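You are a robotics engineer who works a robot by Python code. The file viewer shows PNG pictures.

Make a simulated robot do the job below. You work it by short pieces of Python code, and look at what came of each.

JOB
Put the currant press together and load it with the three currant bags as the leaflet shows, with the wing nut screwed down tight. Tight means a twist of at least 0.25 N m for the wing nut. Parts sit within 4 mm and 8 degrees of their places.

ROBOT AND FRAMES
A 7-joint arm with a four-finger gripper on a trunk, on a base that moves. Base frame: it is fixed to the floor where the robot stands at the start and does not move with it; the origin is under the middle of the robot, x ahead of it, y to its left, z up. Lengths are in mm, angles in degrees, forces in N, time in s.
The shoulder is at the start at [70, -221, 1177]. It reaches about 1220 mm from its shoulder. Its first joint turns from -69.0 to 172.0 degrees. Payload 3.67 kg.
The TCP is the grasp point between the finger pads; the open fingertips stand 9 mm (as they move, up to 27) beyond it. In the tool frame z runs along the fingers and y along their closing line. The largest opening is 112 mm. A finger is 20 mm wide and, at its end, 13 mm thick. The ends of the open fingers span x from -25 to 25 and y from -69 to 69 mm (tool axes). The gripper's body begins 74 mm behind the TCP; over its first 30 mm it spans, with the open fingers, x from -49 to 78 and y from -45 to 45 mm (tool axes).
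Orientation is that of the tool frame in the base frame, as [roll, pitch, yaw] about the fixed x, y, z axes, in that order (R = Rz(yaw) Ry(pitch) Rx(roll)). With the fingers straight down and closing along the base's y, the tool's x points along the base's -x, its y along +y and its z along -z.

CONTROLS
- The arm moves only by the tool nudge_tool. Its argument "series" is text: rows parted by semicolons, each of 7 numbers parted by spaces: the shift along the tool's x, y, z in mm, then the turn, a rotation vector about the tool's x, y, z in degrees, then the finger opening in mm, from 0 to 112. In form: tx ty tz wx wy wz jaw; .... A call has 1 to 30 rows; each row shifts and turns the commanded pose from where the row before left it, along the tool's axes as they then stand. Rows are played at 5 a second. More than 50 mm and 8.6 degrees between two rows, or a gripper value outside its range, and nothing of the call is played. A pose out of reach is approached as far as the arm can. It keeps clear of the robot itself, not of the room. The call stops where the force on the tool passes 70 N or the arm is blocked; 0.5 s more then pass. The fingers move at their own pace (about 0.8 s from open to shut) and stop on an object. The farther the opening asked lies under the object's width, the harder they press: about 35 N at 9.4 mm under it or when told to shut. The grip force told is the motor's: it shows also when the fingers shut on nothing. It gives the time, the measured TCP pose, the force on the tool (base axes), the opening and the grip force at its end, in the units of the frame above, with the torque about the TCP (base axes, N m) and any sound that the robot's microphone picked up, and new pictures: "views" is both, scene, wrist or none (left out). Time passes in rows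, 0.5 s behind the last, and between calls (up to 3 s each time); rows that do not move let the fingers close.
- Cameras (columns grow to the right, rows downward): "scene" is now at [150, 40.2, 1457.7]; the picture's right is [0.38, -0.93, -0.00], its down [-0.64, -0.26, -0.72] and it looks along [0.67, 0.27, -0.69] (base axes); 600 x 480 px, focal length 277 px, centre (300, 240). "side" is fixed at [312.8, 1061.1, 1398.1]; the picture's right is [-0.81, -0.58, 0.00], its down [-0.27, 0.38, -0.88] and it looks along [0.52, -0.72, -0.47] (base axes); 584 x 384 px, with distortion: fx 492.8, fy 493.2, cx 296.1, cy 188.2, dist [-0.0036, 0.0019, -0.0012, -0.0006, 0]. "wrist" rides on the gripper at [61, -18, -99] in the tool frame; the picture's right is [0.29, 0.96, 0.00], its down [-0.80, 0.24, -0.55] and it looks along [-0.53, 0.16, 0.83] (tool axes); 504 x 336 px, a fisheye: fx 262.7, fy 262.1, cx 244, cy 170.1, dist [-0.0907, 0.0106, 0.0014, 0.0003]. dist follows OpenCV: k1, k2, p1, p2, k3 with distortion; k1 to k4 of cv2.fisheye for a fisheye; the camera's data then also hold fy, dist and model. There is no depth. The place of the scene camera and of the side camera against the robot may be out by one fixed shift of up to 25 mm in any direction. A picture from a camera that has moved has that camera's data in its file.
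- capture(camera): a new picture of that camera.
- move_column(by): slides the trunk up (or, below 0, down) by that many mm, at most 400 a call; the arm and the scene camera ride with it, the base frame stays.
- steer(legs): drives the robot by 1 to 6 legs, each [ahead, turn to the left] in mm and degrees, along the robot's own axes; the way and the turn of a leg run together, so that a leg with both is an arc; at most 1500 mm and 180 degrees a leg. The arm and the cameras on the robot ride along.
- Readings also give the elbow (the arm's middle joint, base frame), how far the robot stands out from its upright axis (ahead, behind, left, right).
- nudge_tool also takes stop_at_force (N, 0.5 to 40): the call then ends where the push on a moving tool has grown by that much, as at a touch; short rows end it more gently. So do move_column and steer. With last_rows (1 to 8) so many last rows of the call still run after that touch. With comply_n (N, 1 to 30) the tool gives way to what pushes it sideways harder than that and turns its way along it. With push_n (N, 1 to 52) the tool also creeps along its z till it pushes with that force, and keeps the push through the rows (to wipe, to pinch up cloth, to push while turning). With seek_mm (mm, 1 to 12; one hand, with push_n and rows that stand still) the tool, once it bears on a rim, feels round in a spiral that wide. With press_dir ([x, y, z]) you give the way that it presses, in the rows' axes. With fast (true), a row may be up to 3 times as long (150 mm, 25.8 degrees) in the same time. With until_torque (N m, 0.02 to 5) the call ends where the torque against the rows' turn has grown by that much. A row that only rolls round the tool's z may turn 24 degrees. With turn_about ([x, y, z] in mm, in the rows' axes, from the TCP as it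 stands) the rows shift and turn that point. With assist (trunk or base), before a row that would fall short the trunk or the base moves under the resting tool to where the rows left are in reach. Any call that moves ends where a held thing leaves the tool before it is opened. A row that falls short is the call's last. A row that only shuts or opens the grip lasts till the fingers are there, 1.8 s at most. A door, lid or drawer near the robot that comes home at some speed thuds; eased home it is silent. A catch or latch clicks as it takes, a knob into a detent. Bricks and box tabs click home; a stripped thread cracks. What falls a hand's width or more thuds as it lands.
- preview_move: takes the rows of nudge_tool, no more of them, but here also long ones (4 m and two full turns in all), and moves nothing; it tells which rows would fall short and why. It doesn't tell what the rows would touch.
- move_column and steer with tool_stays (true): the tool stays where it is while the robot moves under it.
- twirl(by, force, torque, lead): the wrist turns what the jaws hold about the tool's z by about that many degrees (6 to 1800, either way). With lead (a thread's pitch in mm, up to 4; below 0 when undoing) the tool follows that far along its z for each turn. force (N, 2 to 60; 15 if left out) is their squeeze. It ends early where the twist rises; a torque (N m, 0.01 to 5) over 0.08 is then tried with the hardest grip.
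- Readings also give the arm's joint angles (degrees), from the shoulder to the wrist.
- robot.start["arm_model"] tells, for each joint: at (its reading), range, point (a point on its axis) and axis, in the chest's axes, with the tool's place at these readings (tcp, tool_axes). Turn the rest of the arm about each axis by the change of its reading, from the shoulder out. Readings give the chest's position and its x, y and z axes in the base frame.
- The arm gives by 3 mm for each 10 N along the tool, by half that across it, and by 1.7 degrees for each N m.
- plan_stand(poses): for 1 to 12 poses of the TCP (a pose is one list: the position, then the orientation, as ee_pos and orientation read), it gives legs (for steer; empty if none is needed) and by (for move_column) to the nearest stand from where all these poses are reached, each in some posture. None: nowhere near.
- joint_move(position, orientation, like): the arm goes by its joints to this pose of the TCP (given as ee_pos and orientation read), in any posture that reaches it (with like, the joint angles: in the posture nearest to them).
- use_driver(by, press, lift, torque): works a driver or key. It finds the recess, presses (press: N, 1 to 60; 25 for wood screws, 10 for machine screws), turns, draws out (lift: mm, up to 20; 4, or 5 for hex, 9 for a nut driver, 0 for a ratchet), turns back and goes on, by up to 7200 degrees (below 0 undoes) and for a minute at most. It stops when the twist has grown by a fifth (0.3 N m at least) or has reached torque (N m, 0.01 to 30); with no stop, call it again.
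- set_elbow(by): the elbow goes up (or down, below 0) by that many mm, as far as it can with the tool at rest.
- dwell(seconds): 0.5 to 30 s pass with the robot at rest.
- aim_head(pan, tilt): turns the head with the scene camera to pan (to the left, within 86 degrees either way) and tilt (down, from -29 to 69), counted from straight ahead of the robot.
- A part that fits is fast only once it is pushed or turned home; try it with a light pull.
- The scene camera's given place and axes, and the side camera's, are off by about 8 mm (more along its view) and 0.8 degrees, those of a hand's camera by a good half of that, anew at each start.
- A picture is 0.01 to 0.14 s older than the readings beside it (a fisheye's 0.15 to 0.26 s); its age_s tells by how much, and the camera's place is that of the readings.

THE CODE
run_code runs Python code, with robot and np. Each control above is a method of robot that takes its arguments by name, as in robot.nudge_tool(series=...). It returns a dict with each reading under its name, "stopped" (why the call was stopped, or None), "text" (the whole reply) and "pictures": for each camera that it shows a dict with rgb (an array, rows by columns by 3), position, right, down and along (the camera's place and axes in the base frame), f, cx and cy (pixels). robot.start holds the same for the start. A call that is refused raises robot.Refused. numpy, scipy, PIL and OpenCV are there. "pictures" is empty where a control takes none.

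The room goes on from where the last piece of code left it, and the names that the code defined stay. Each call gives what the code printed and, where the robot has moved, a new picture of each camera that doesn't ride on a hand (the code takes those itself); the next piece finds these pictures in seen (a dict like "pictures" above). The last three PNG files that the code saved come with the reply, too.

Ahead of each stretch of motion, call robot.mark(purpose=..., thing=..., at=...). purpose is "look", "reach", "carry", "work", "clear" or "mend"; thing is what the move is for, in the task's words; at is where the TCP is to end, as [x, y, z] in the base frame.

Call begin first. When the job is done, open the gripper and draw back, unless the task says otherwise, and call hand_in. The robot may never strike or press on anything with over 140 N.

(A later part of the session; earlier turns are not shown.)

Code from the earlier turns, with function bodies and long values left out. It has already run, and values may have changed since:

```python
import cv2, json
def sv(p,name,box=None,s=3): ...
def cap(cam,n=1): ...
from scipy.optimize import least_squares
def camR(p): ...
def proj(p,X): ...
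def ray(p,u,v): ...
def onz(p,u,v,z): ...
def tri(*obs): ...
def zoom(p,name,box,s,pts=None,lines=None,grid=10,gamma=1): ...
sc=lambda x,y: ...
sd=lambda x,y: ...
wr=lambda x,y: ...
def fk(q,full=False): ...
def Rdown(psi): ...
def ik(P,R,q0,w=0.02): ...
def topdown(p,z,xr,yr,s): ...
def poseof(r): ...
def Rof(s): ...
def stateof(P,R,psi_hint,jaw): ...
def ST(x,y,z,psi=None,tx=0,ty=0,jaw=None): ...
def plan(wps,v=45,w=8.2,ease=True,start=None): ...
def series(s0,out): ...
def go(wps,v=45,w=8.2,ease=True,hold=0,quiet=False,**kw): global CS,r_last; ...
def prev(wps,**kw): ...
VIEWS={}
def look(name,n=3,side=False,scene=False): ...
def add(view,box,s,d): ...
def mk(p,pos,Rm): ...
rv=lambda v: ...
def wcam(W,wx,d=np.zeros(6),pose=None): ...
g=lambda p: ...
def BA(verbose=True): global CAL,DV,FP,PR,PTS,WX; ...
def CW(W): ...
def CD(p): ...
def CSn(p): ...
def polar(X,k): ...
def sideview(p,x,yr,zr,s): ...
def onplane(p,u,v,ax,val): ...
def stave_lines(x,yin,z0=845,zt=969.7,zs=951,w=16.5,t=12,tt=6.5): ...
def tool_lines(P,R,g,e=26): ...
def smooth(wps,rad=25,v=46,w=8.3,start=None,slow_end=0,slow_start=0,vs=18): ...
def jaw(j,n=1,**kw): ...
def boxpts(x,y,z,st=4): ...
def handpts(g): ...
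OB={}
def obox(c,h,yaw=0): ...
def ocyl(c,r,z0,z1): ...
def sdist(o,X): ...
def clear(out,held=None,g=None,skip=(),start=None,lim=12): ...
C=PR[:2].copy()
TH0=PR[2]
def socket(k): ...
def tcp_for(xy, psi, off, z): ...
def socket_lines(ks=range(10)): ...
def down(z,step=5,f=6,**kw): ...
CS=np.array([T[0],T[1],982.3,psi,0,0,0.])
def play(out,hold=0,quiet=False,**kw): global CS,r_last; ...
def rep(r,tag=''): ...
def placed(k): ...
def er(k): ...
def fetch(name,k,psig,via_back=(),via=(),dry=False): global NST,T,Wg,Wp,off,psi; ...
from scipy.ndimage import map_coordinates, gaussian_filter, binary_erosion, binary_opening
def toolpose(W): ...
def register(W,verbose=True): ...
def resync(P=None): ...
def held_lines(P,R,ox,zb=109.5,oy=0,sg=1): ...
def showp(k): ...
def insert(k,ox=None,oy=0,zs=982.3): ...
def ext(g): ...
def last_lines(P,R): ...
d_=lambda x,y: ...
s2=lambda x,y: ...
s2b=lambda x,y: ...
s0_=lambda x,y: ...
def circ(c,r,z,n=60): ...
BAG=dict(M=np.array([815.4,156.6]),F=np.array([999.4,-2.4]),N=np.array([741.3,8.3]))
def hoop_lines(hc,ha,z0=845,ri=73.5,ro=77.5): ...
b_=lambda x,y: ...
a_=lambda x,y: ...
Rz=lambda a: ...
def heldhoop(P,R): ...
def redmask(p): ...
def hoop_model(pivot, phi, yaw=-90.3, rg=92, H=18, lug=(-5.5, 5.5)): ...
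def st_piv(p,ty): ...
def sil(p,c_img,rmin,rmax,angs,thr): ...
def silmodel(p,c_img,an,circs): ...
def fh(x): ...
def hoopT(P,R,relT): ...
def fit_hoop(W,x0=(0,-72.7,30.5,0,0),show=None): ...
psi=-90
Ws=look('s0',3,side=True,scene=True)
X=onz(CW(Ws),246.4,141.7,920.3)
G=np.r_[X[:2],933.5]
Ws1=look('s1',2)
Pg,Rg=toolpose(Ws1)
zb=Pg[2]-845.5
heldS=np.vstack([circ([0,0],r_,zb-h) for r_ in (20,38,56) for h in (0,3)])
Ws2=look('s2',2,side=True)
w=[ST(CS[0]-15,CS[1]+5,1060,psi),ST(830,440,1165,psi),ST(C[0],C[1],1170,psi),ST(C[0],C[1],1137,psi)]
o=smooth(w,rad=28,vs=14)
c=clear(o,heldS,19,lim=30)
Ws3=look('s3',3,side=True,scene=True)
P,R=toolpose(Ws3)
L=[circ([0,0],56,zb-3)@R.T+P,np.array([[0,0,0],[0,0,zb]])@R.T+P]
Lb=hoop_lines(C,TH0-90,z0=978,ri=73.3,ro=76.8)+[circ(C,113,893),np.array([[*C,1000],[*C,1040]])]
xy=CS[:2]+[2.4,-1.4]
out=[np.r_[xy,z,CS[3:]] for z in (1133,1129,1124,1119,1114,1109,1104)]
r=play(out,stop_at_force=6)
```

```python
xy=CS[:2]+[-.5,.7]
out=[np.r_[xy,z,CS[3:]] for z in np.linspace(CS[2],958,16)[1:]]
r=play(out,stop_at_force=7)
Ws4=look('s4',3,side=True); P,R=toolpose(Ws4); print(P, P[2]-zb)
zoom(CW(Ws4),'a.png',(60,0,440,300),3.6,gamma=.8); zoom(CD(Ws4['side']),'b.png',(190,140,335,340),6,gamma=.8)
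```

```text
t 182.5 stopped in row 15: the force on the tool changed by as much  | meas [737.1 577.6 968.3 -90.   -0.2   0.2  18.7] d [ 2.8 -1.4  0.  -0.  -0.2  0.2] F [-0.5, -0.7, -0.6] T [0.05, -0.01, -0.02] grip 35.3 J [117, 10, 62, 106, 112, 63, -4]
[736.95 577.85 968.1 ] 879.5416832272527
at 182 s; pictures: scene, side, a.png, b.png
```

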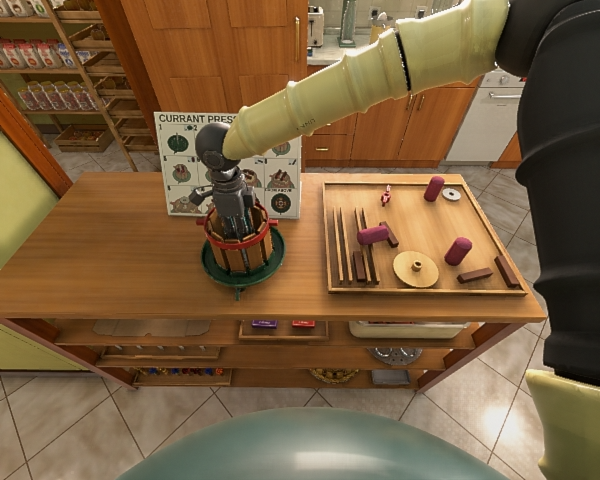

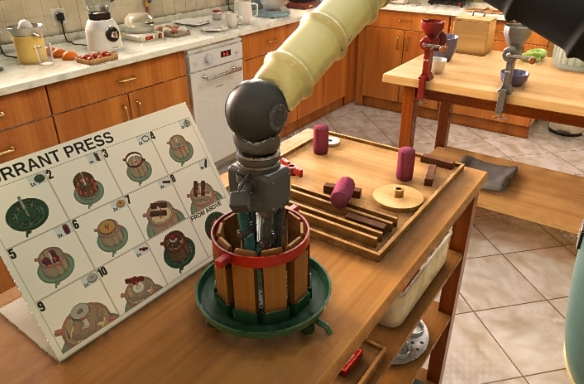

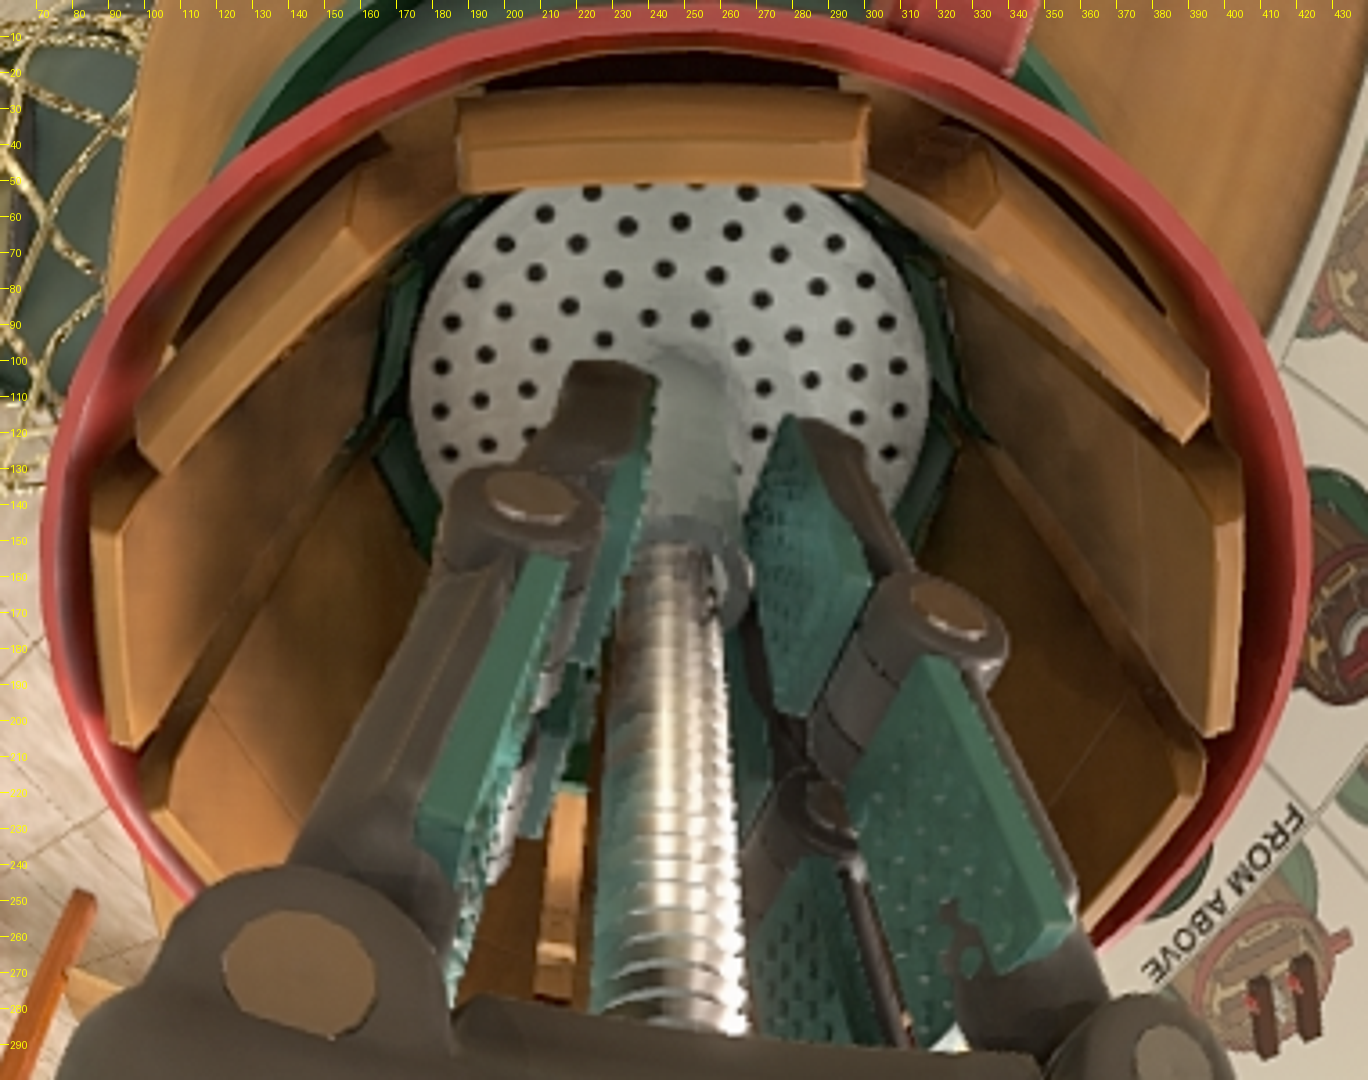

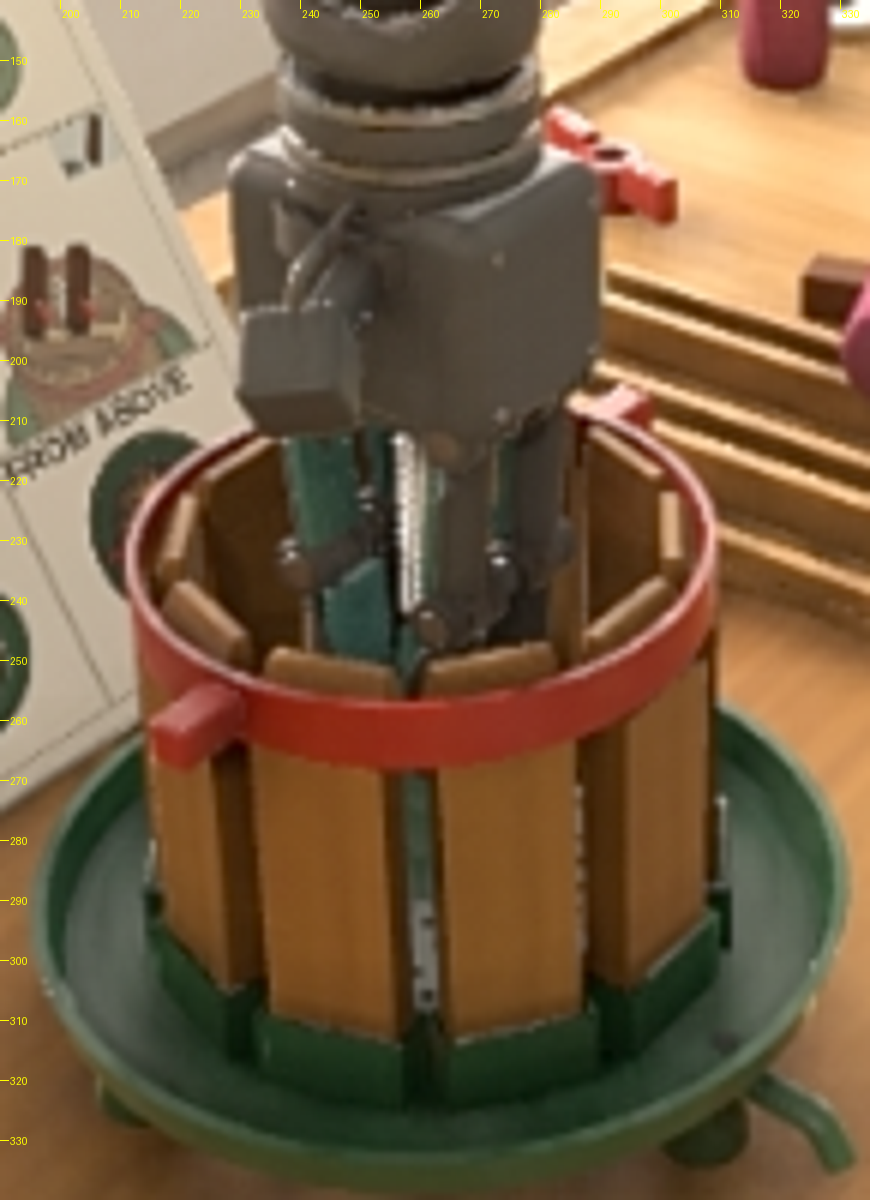

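```python
Dn=CD(cap('side',6)); Sn=CSn(cap('scene',6))
def bag_lines(c,ax,Lb=88,r_=22,dome=9):
    ax=np.array(ax,float)/np.linalg.norm(ax); u=np.cross(ax,[1,.1,0]); u/=np.linalg.norm(u); v=np.cross(ax,u); a=np.linspace(0,2*np.pi,37)[:,None]
    return [np.array(c)+ax*h+rr*(np.cos(a)*u+np.sin(a)*v) for h,rr in ((-Lb/2,r_-6),(-Lb/2+6,r_),(Lb/2-dome,r_),(Lb/2-2,r_-10))]
def magenta(p):
    a=gaussian_filter(p['rgb'].astype(float),(.4,.4,0)); return (a[...,2]+4)/(a[...,1]+4)
zoom(Dn,'a.png',(300,115,420,220),12); zoom(Sn,'b.png',(345,205,415,265),16)
```

```text
at 182 s; pictures: a.png, b.png
```

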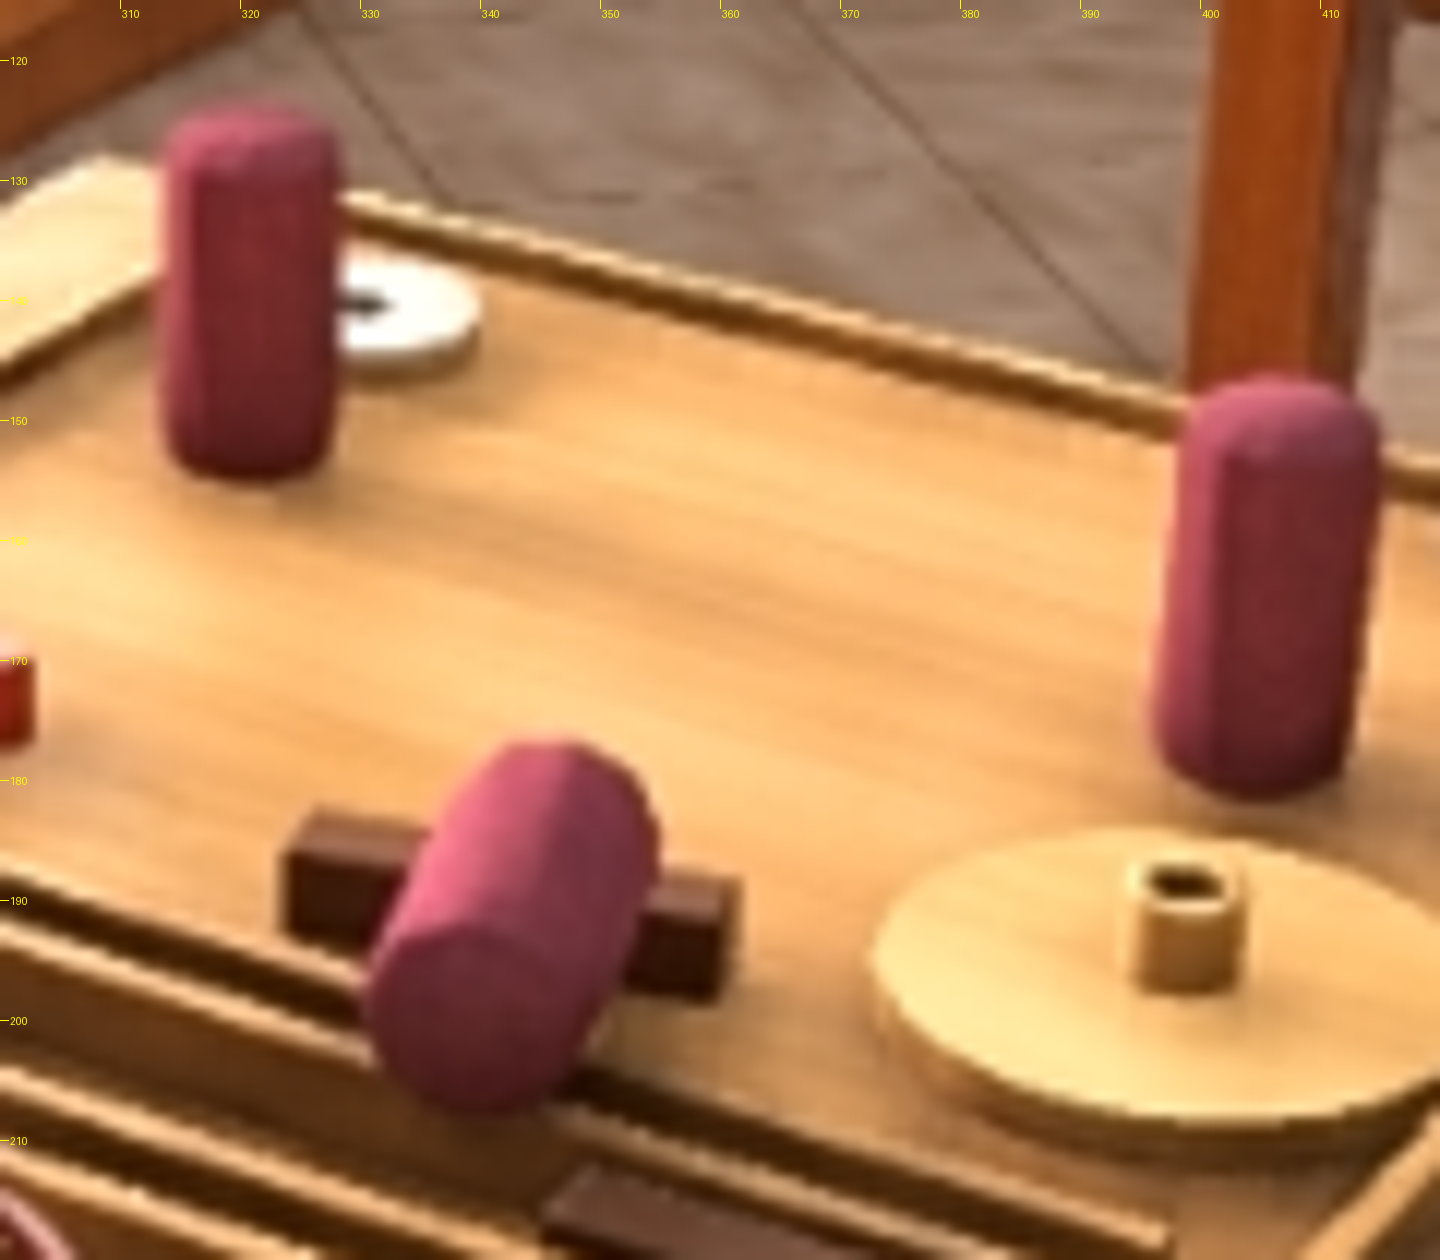

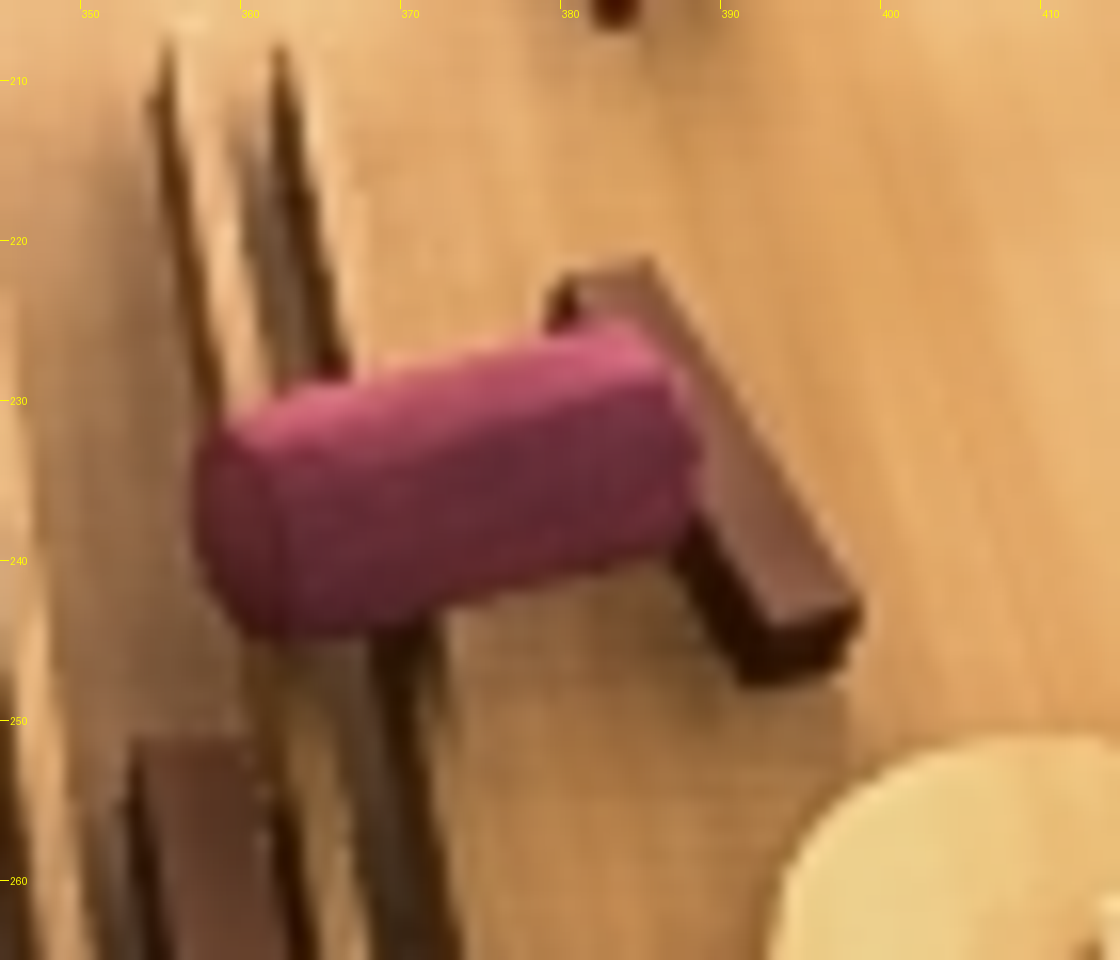

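```python
from scipy.spatial import ConvexHull
from scipy.ndimage import label
from skimage import measure
```

```text
Traceback (most recent call last):
  File "code66", line 4, in <module>
    from skimage import measure
ModuleNotFoundError: No module named 'skimage'
at 182 s; pictures: none, as the robot has not moved
```

```python
def outline(p,seed,rad,k=6):
    u,v=int(seed[0]),int(seed[1]); x0,y0=max(0,u-rad),max(0,v-rad)
    a=cv2.resize(p['rgb'][y0:v+rad,x0:u+rad].astype(np.float32),None,fx=k,fy=k,interpolation=cv2.INTER_CUBIC)
    m=(a[...,2]-.85*a[...,1]+2>0)&(a[...,0]>1.35*a[...,1])
    m=binary_opening(m,iterations=k); lb,n=label(m); m=(lb==lb[(v-y0)*k,(u-x0)*k]).astype(np.uint8)
    c=max(cv2.findContours(m,cv2.RETR_EXTERNAL,cv2.CHAIN_APPROX_NONE)[0],key=len)[::k,0]
    return (c+.5)/k+[x0,y0]
def bag_pts(c,ax,dm):
    Lb,r_,dome,ch=dm; ax=np.array(ax,float)/np.linalg.norm(ax); u=np.cross(ax,[1,.1,0]); u/=np.linalg.norm(u); v=np.cross(ax,u); a=np.linspace(0,2*np.pi,37)[:,None]
    return [np.array(c)+ax*h+rr*(np.cos(a)*u+np.sin(a)*v) for h,rr in ((-Lb/2,r_-ch),(-Lb/2+ch*1.3,r_),(Lb/2-dome,r_),(Lb/2-dome*.35,r_*.72),(Lb/2,r_*.3))]
def hulld(p,pts,con):
    uv=proj(p,np.vstack(pts)); E=ConvexHull(uv).equations; return (con@E[:,:2].T+E[:,2]).max(1)
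views=[Dn,Sn,CAL['S0']]
cons={k:[(p,outline(p,proj(p,np.r_[BAG[k],890])[0],30)) for p in views] for k in 'NF'}
conM=[(Dn,outline(Dn,(343,192),30)),(Sn,outline(Sn,(372,235),30))]
def fb(x):
    dm=x[:4]; res=[]
    for i,k in enumerate('NF'):
        for p,c in cons[k]: res.append(hulld(p,bag_pts(np.r_[x[4+2*i:6+2*i],845.5+dm[0]/2],[0,0,1],dm),c))
    ax=[np.cos(np.radians(x[11])),np.sin(np.radians(x[11])),x[12]]
    for p,c in conM: res.append(hulld(p,bag_pts(x[8:11],ax,dm),c))
    return np.concatenate(res)
s=least_squares(fb,[88,22,9,5,741,8,999,-2,800,218,888,100,0],loss='soft_l1',f_scale=.5); print(s.x,np.std(s.fun)); XB=s.x
axM=np.array([np.cos(np.radians(XB[11])),np.sin(np.radians(XB[11])),XB[12]]); axM/=np.linalg.norm(axM)
L=bag_pts(XB[8:11],axM,XB[:4])+bag_pts(np.r_[XB[4:6],845.5+XB[0]/2],[0,0,1],XB[:4])+bag_pts(np.r_[XB[6:8],845.5+XB[0]/2],[0,0,1],XB[:4])
zoom(Dn,'a.png',(300,115,420,220),10,lines=L); zoom(Sn,'b.png',(345,170,485,275),9,lines=L)
zoom(CAL['W4b'],'c.png',(385,0,504,180),7,lines=L+bag_pts(np.r_[BAG['M'],845.5+XB[0]/2],[0,0,1],XB[:4]))
for n,o in dict(nl=((Dn,300+733/12,115+905/12),(Sn,345+775/16,205+622/16)),fl=((Dn,300+280/12,115+858/12),(Sn,345+572/16,205+272/16)),fr=((Dn,300+320/12,115+808/12),(Sn,345+650/16,205+257/16))).items(): print('b2',n,tri(*o))
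```

```text
[  85.58   19.21    8.23    6.68  741.33    7.45 1002.09   -4.98  792.73  225.16  887.18  107.24   -0.04] 0.6655418283459577
b2 nl (array([776.78, 167.11, 868.92]), [[0.2, 0.2], [0.0, -0.2]])
b2 fl (array([869.71, 185.01, 859.35]), [[-0.0, -0.0], [-0.0, 0.0]])
b2 fr (array([868.67, 171.77, 865.1 ]), [[0.0, 0.0], [0.0, -0.0]])
at 182 s; pictures: a.png, b.png, c.png
```

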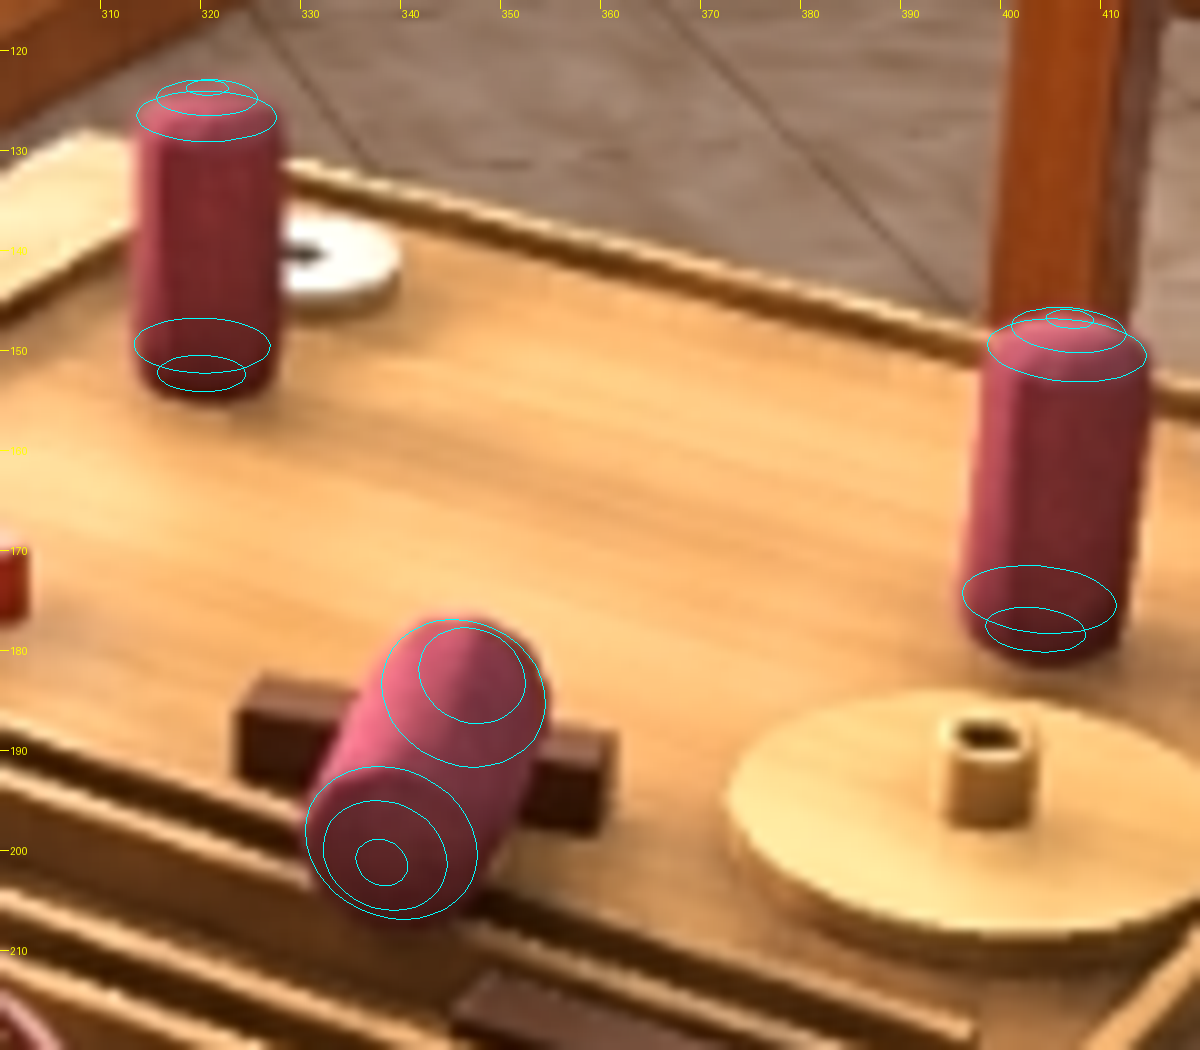

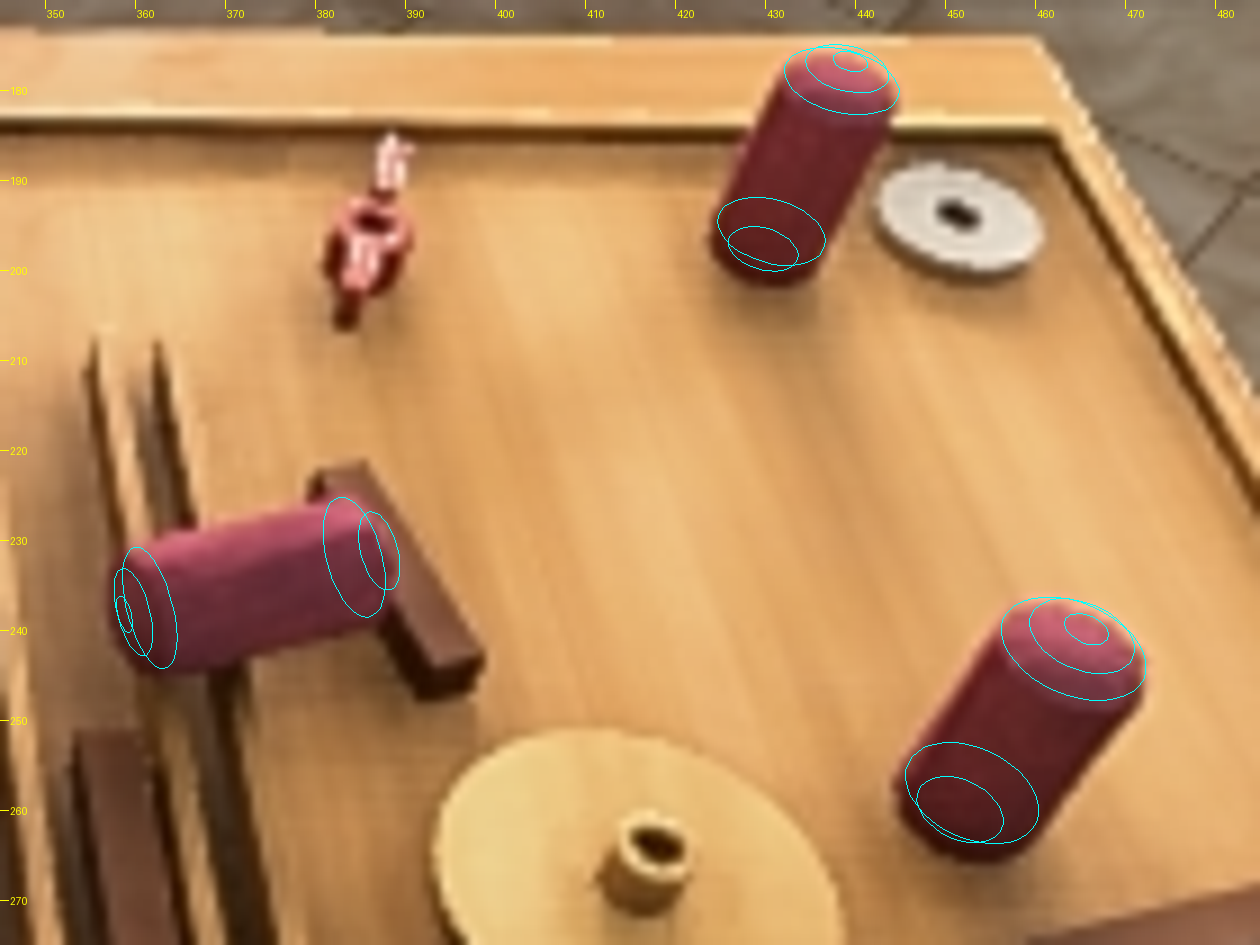

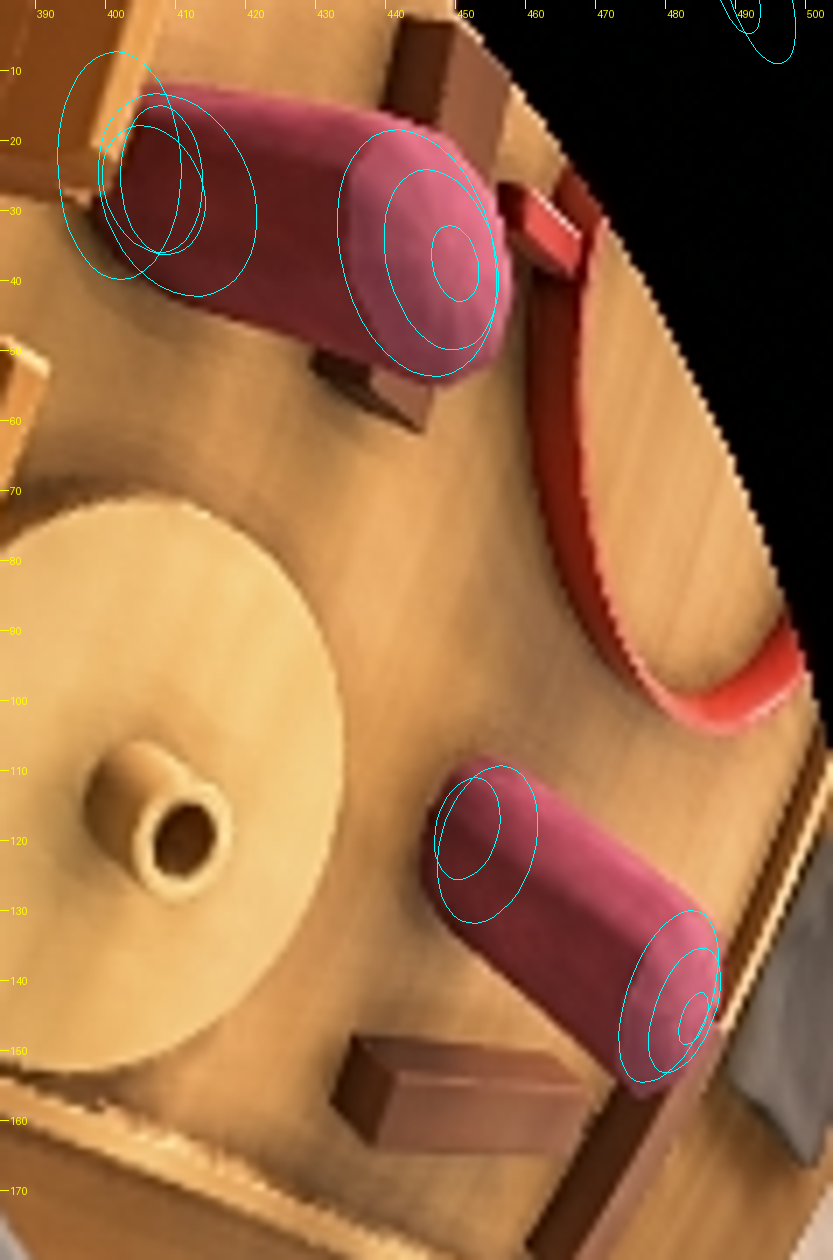

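```python
_hp=handpts
def handpts(g):
    e=ext(g); Pp=[]
    for s_ in (1,-1):
        for x in ((5.1,24.7),(-24.7,-5.1)):
            for h,th in ((0,12.5),(5,13),(10,13.3),(15,13.7),(20,14.3),(25,16),(30,18),(35,19.5),(40,20.5),(45,21.5)):
                Pp.append(boxpts(x,(s_*g/2,s_*(g/2+th)),(e-h,e-h),4))
            for f in np.linspace(0,1,10):
                yc=(1-f)*(g/2+13.5)+f*30; zc=(1-f)*(e-50)+f*(-80)
                Pp.append(boxpts((x[0]-(3 if f==0 and x[0]<0 else 0),x[1]+(3 if f==0 and x[0]>0 else 0)),(s_*(yc-11),s_*(yc+8)),(zc-5,zc+5),6))
    Pp.append(boxpts((-36,36),(-45,45),(-160,-74),7)); Pp.append(boxpts((-49,-36),(-20,20),(-140,-90),7)); Pp.append(boxpts((50,92),(-42,0),(-135,-84),7))
    Pp+= [circ([0,0],rr,z,24) for rr,z in ((42,-170),(42,-190),(55,-210),(62,-235),(62,-260))]
    return np.vstack(Pp)
OB['b2']=obox([823,168,854],[45,9,9],12); OB.pop('bagM'); OB['tube']=ocyl(C,11,874,949)
OB['rails']=obox([795,274,856],[140,49,10.6]); OB['rimL']=obox([845,349,848],[213,4.5,8])
cM=np.array([792.7,224.5,887.5]); aM=np.array([np.cos(np.radians(107)),np.sin(np.radians(107)),0])
psiM=-73; Rg=Rof([0,0,0,psiM,0,-45]); K=cM+7*aM+[0,0,-14]; G=K-Rg@[24.7,0,ext(42)]; print(G)
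s0=CS.copy(); s0[:3]=P; s0[6]=28
w1=[ST(s0[0],s0[1],1090,-90,jaw=28),ST(765,420,1090,-82,0,-18,jaw=50),ST(G[0],G[1]+8,985,psiM,0,-45,jaw=62),ST(G[0],G[1],G[2]+40,psiM,0,-45,jaw=62)]
o1=smooth(w1,rad=28,start=s0); clear(o1,start=s0,lim=30,skip=('tube',)); clear([np.r_[G,psiM,0,-45,62]],start=o1[-1],lim=30)
print(prev(w1+[ST(*G,psiM,0,-45)]))
```

```text
[790.42 231.96 909.23]
rows 13 close: {('hand', 'spindle'): (5.4, 2), ('hand', 'S1'): (15.7, 0), ('hand', 'S9'): (15.7, 0), ('hand', 'S4'): (18.3, 0), ('hand', 'S6'): (18.4, 0), ('hand', 'S0'): (24.6, 0), ('hand', 'S2'): (25.9, 0), ('hand', 'S7'): (26.0, 0), ('hand', 'S3'): (26.2, 0), ('hand', 'S8'): (26.4, 0), ('hand', 'hoop'): (26.6, 0), ('hand', 'S5'): (27.9, 0)}
rows 1 close: {('hand', 'rails'): (8.9, 0)}
every row is in reach
at 182 s; pictures: scene, side
```

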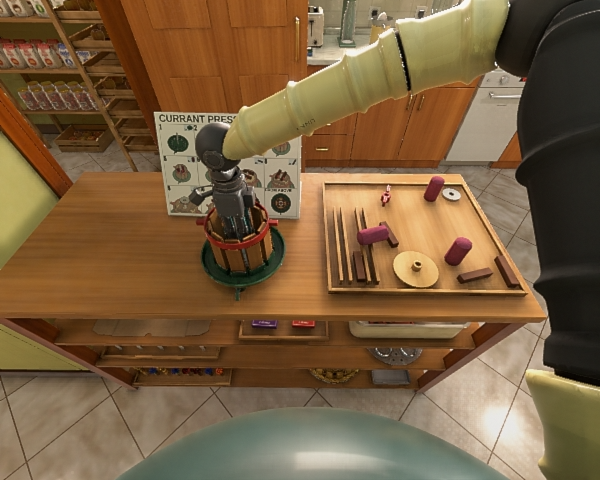

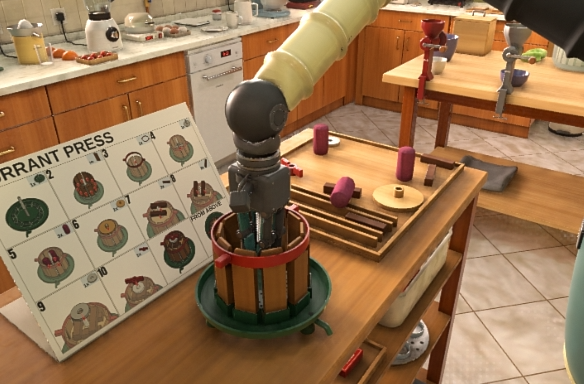

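```python
W=look('t0',3,side=True,scene=True)
zoom(W['side'],'a.png',(0,0,584,384),2.2,grid=50)
zoom(W['scene'],'b.png',(0,0,600,480),2,grid=50)
zoom(VIEWS['W3'],'c.png',(0,0,504,336),2.6,grid=50)
```

```text
at 182 s; pictures: a.png, b.png, c.png
```

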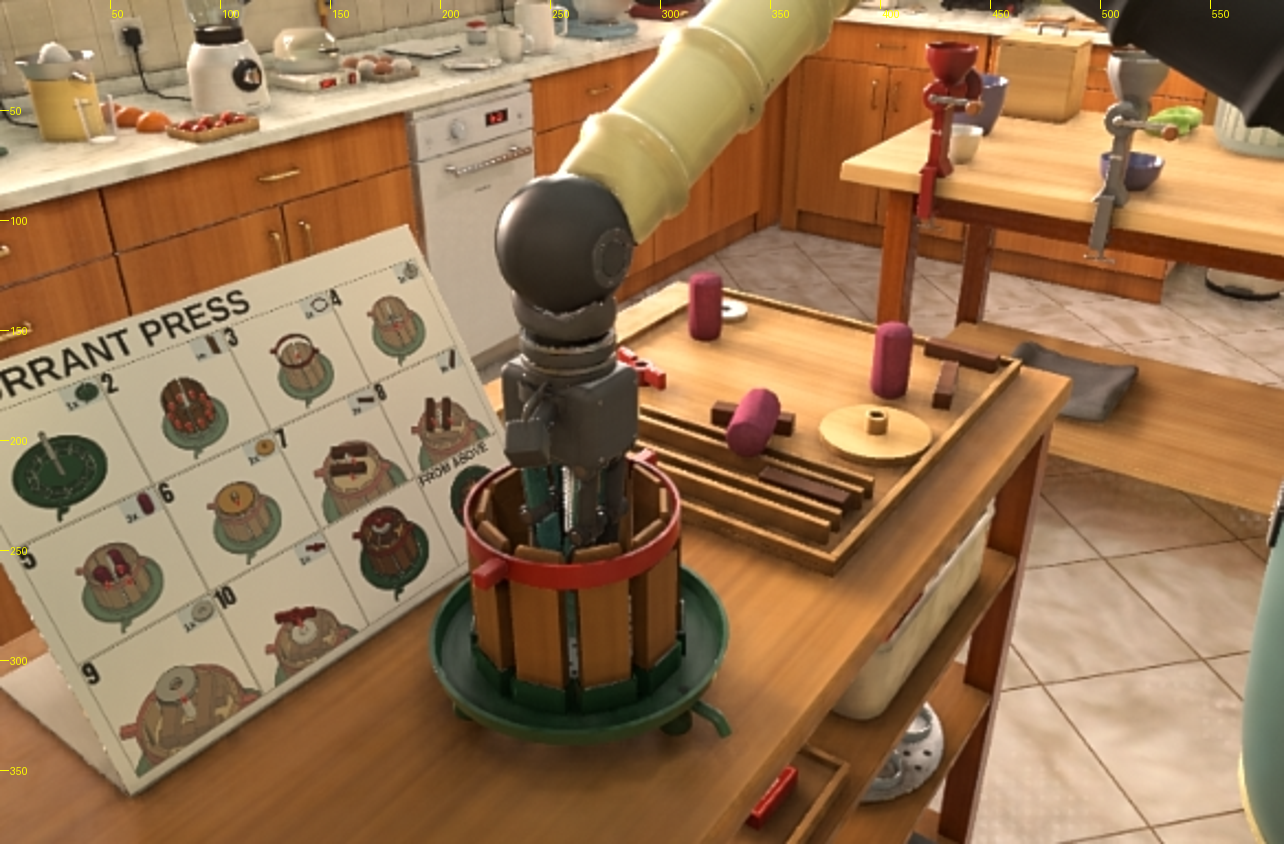

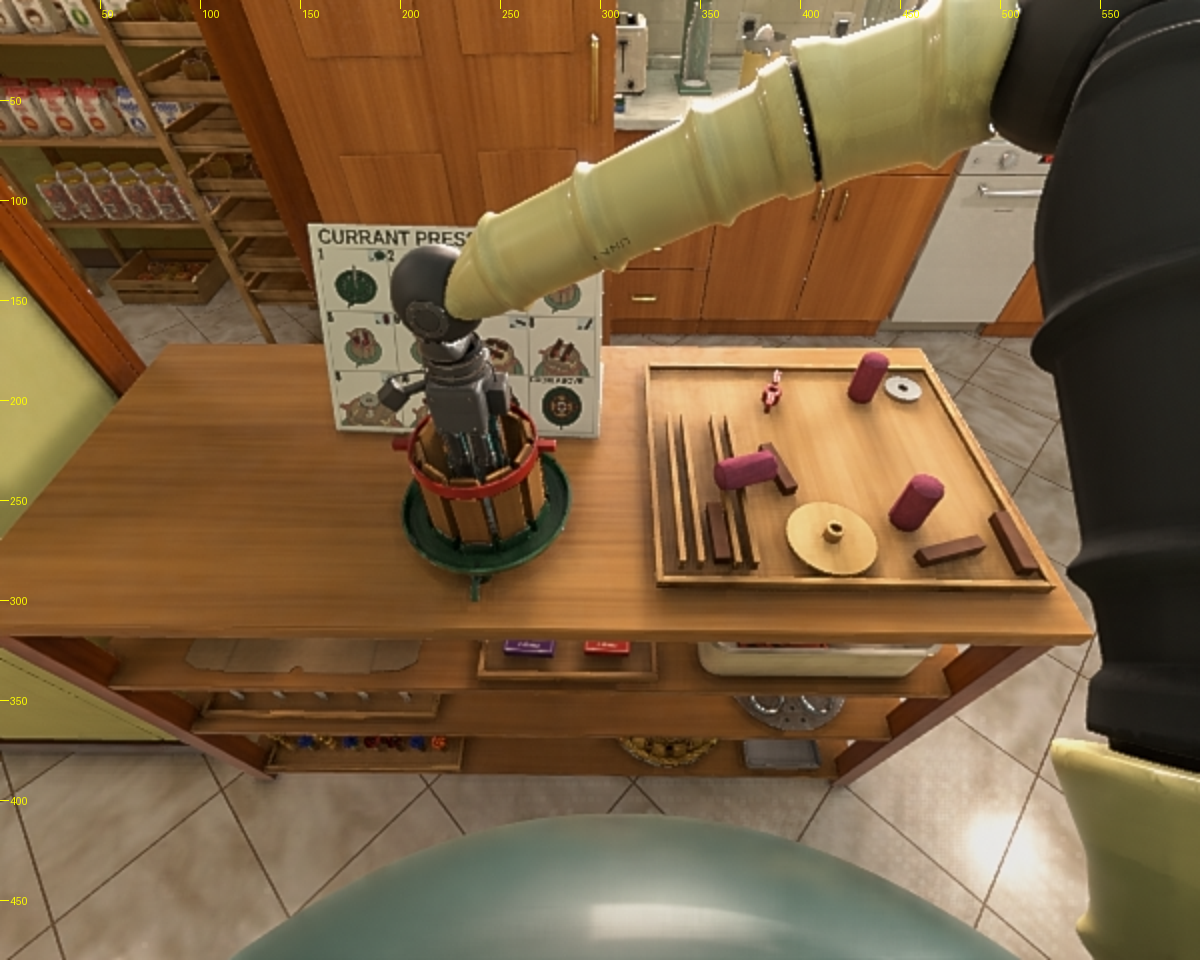

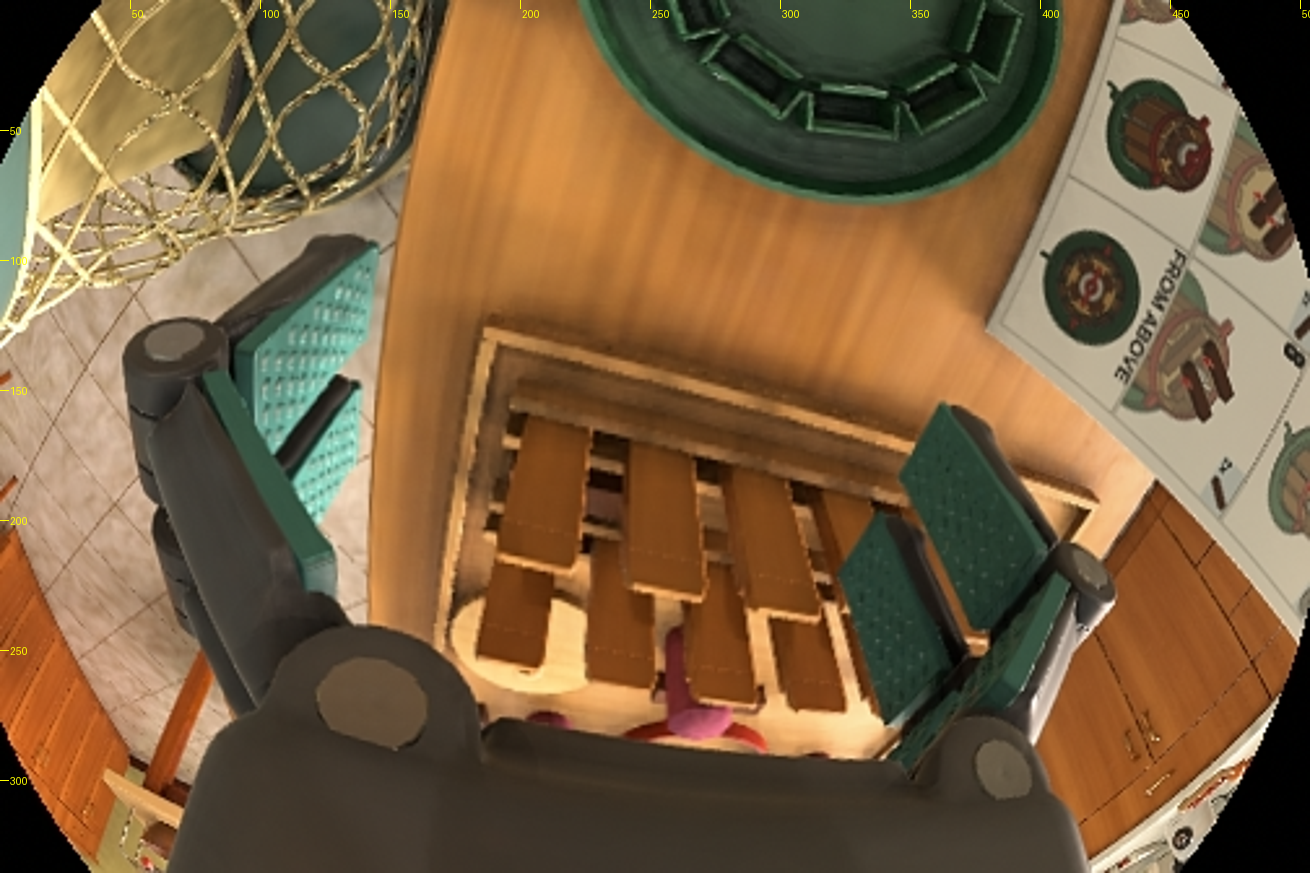

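```python
CS[:3]=P
robot.mark(purpose='clear',thing='strainer',at=[737,578,1090])
jaw(28)
out=smooth(w1,rad=28)
clear(out,skip=('tube',))
robot.mark(purpose='mend',thing='tipped currant bag',at=[790,232,949])
r=play(out,hold=1)
W=look('m0',3,side=True,scene=True)
P_,R_=toolpose(W); print(P_)
zoom(CW(W),'a.png',(0,0,504,336),2.6,grid=50,lines=bag_pts(cM,aM,BAG if len(np.shape(BAG))==1 else (87,21,8,3)) if not isinstance(BAG,dict) else bag_pts(cM,aM,(87,21,8,3)))
zoom(W['side'],'b.png',(180,60,480,340),4,grid=50)
zoom(W['scene'],'c.png',(170,150,470,320),4,grid=50)
```

```text
t 183.2  | meas [737.4 577.4 968.3 -90.   -0.2   0.3  28.2] d [ 0.5 -0.5  0.2 -0.  -0.2  0.3] F [0.1, -1.0, 1.0] T [0.02, 0.01, -0.02] grip 0.0 J [117, 10, 62, 106, 112, 63, -4]
rows 13 close: {('hand', 'spindle'): (5.4, 2)}
t 186.4  | meas [790.5 231.9 951.6 -73.   -0.3 -44.9  62. ] d [ 0.1 -0.1  2.4 -0.  -0.3  0.1] F [0.5, 0.0, 0.7] T [-0.03, 0.01, -0.02] grip 0.1 J [124, 20, 40, 118, 88, 86, -21]
[790.23 231.72 951.37]
at 186 s; pictures: scene, side, a.png, b.png, c.png
```

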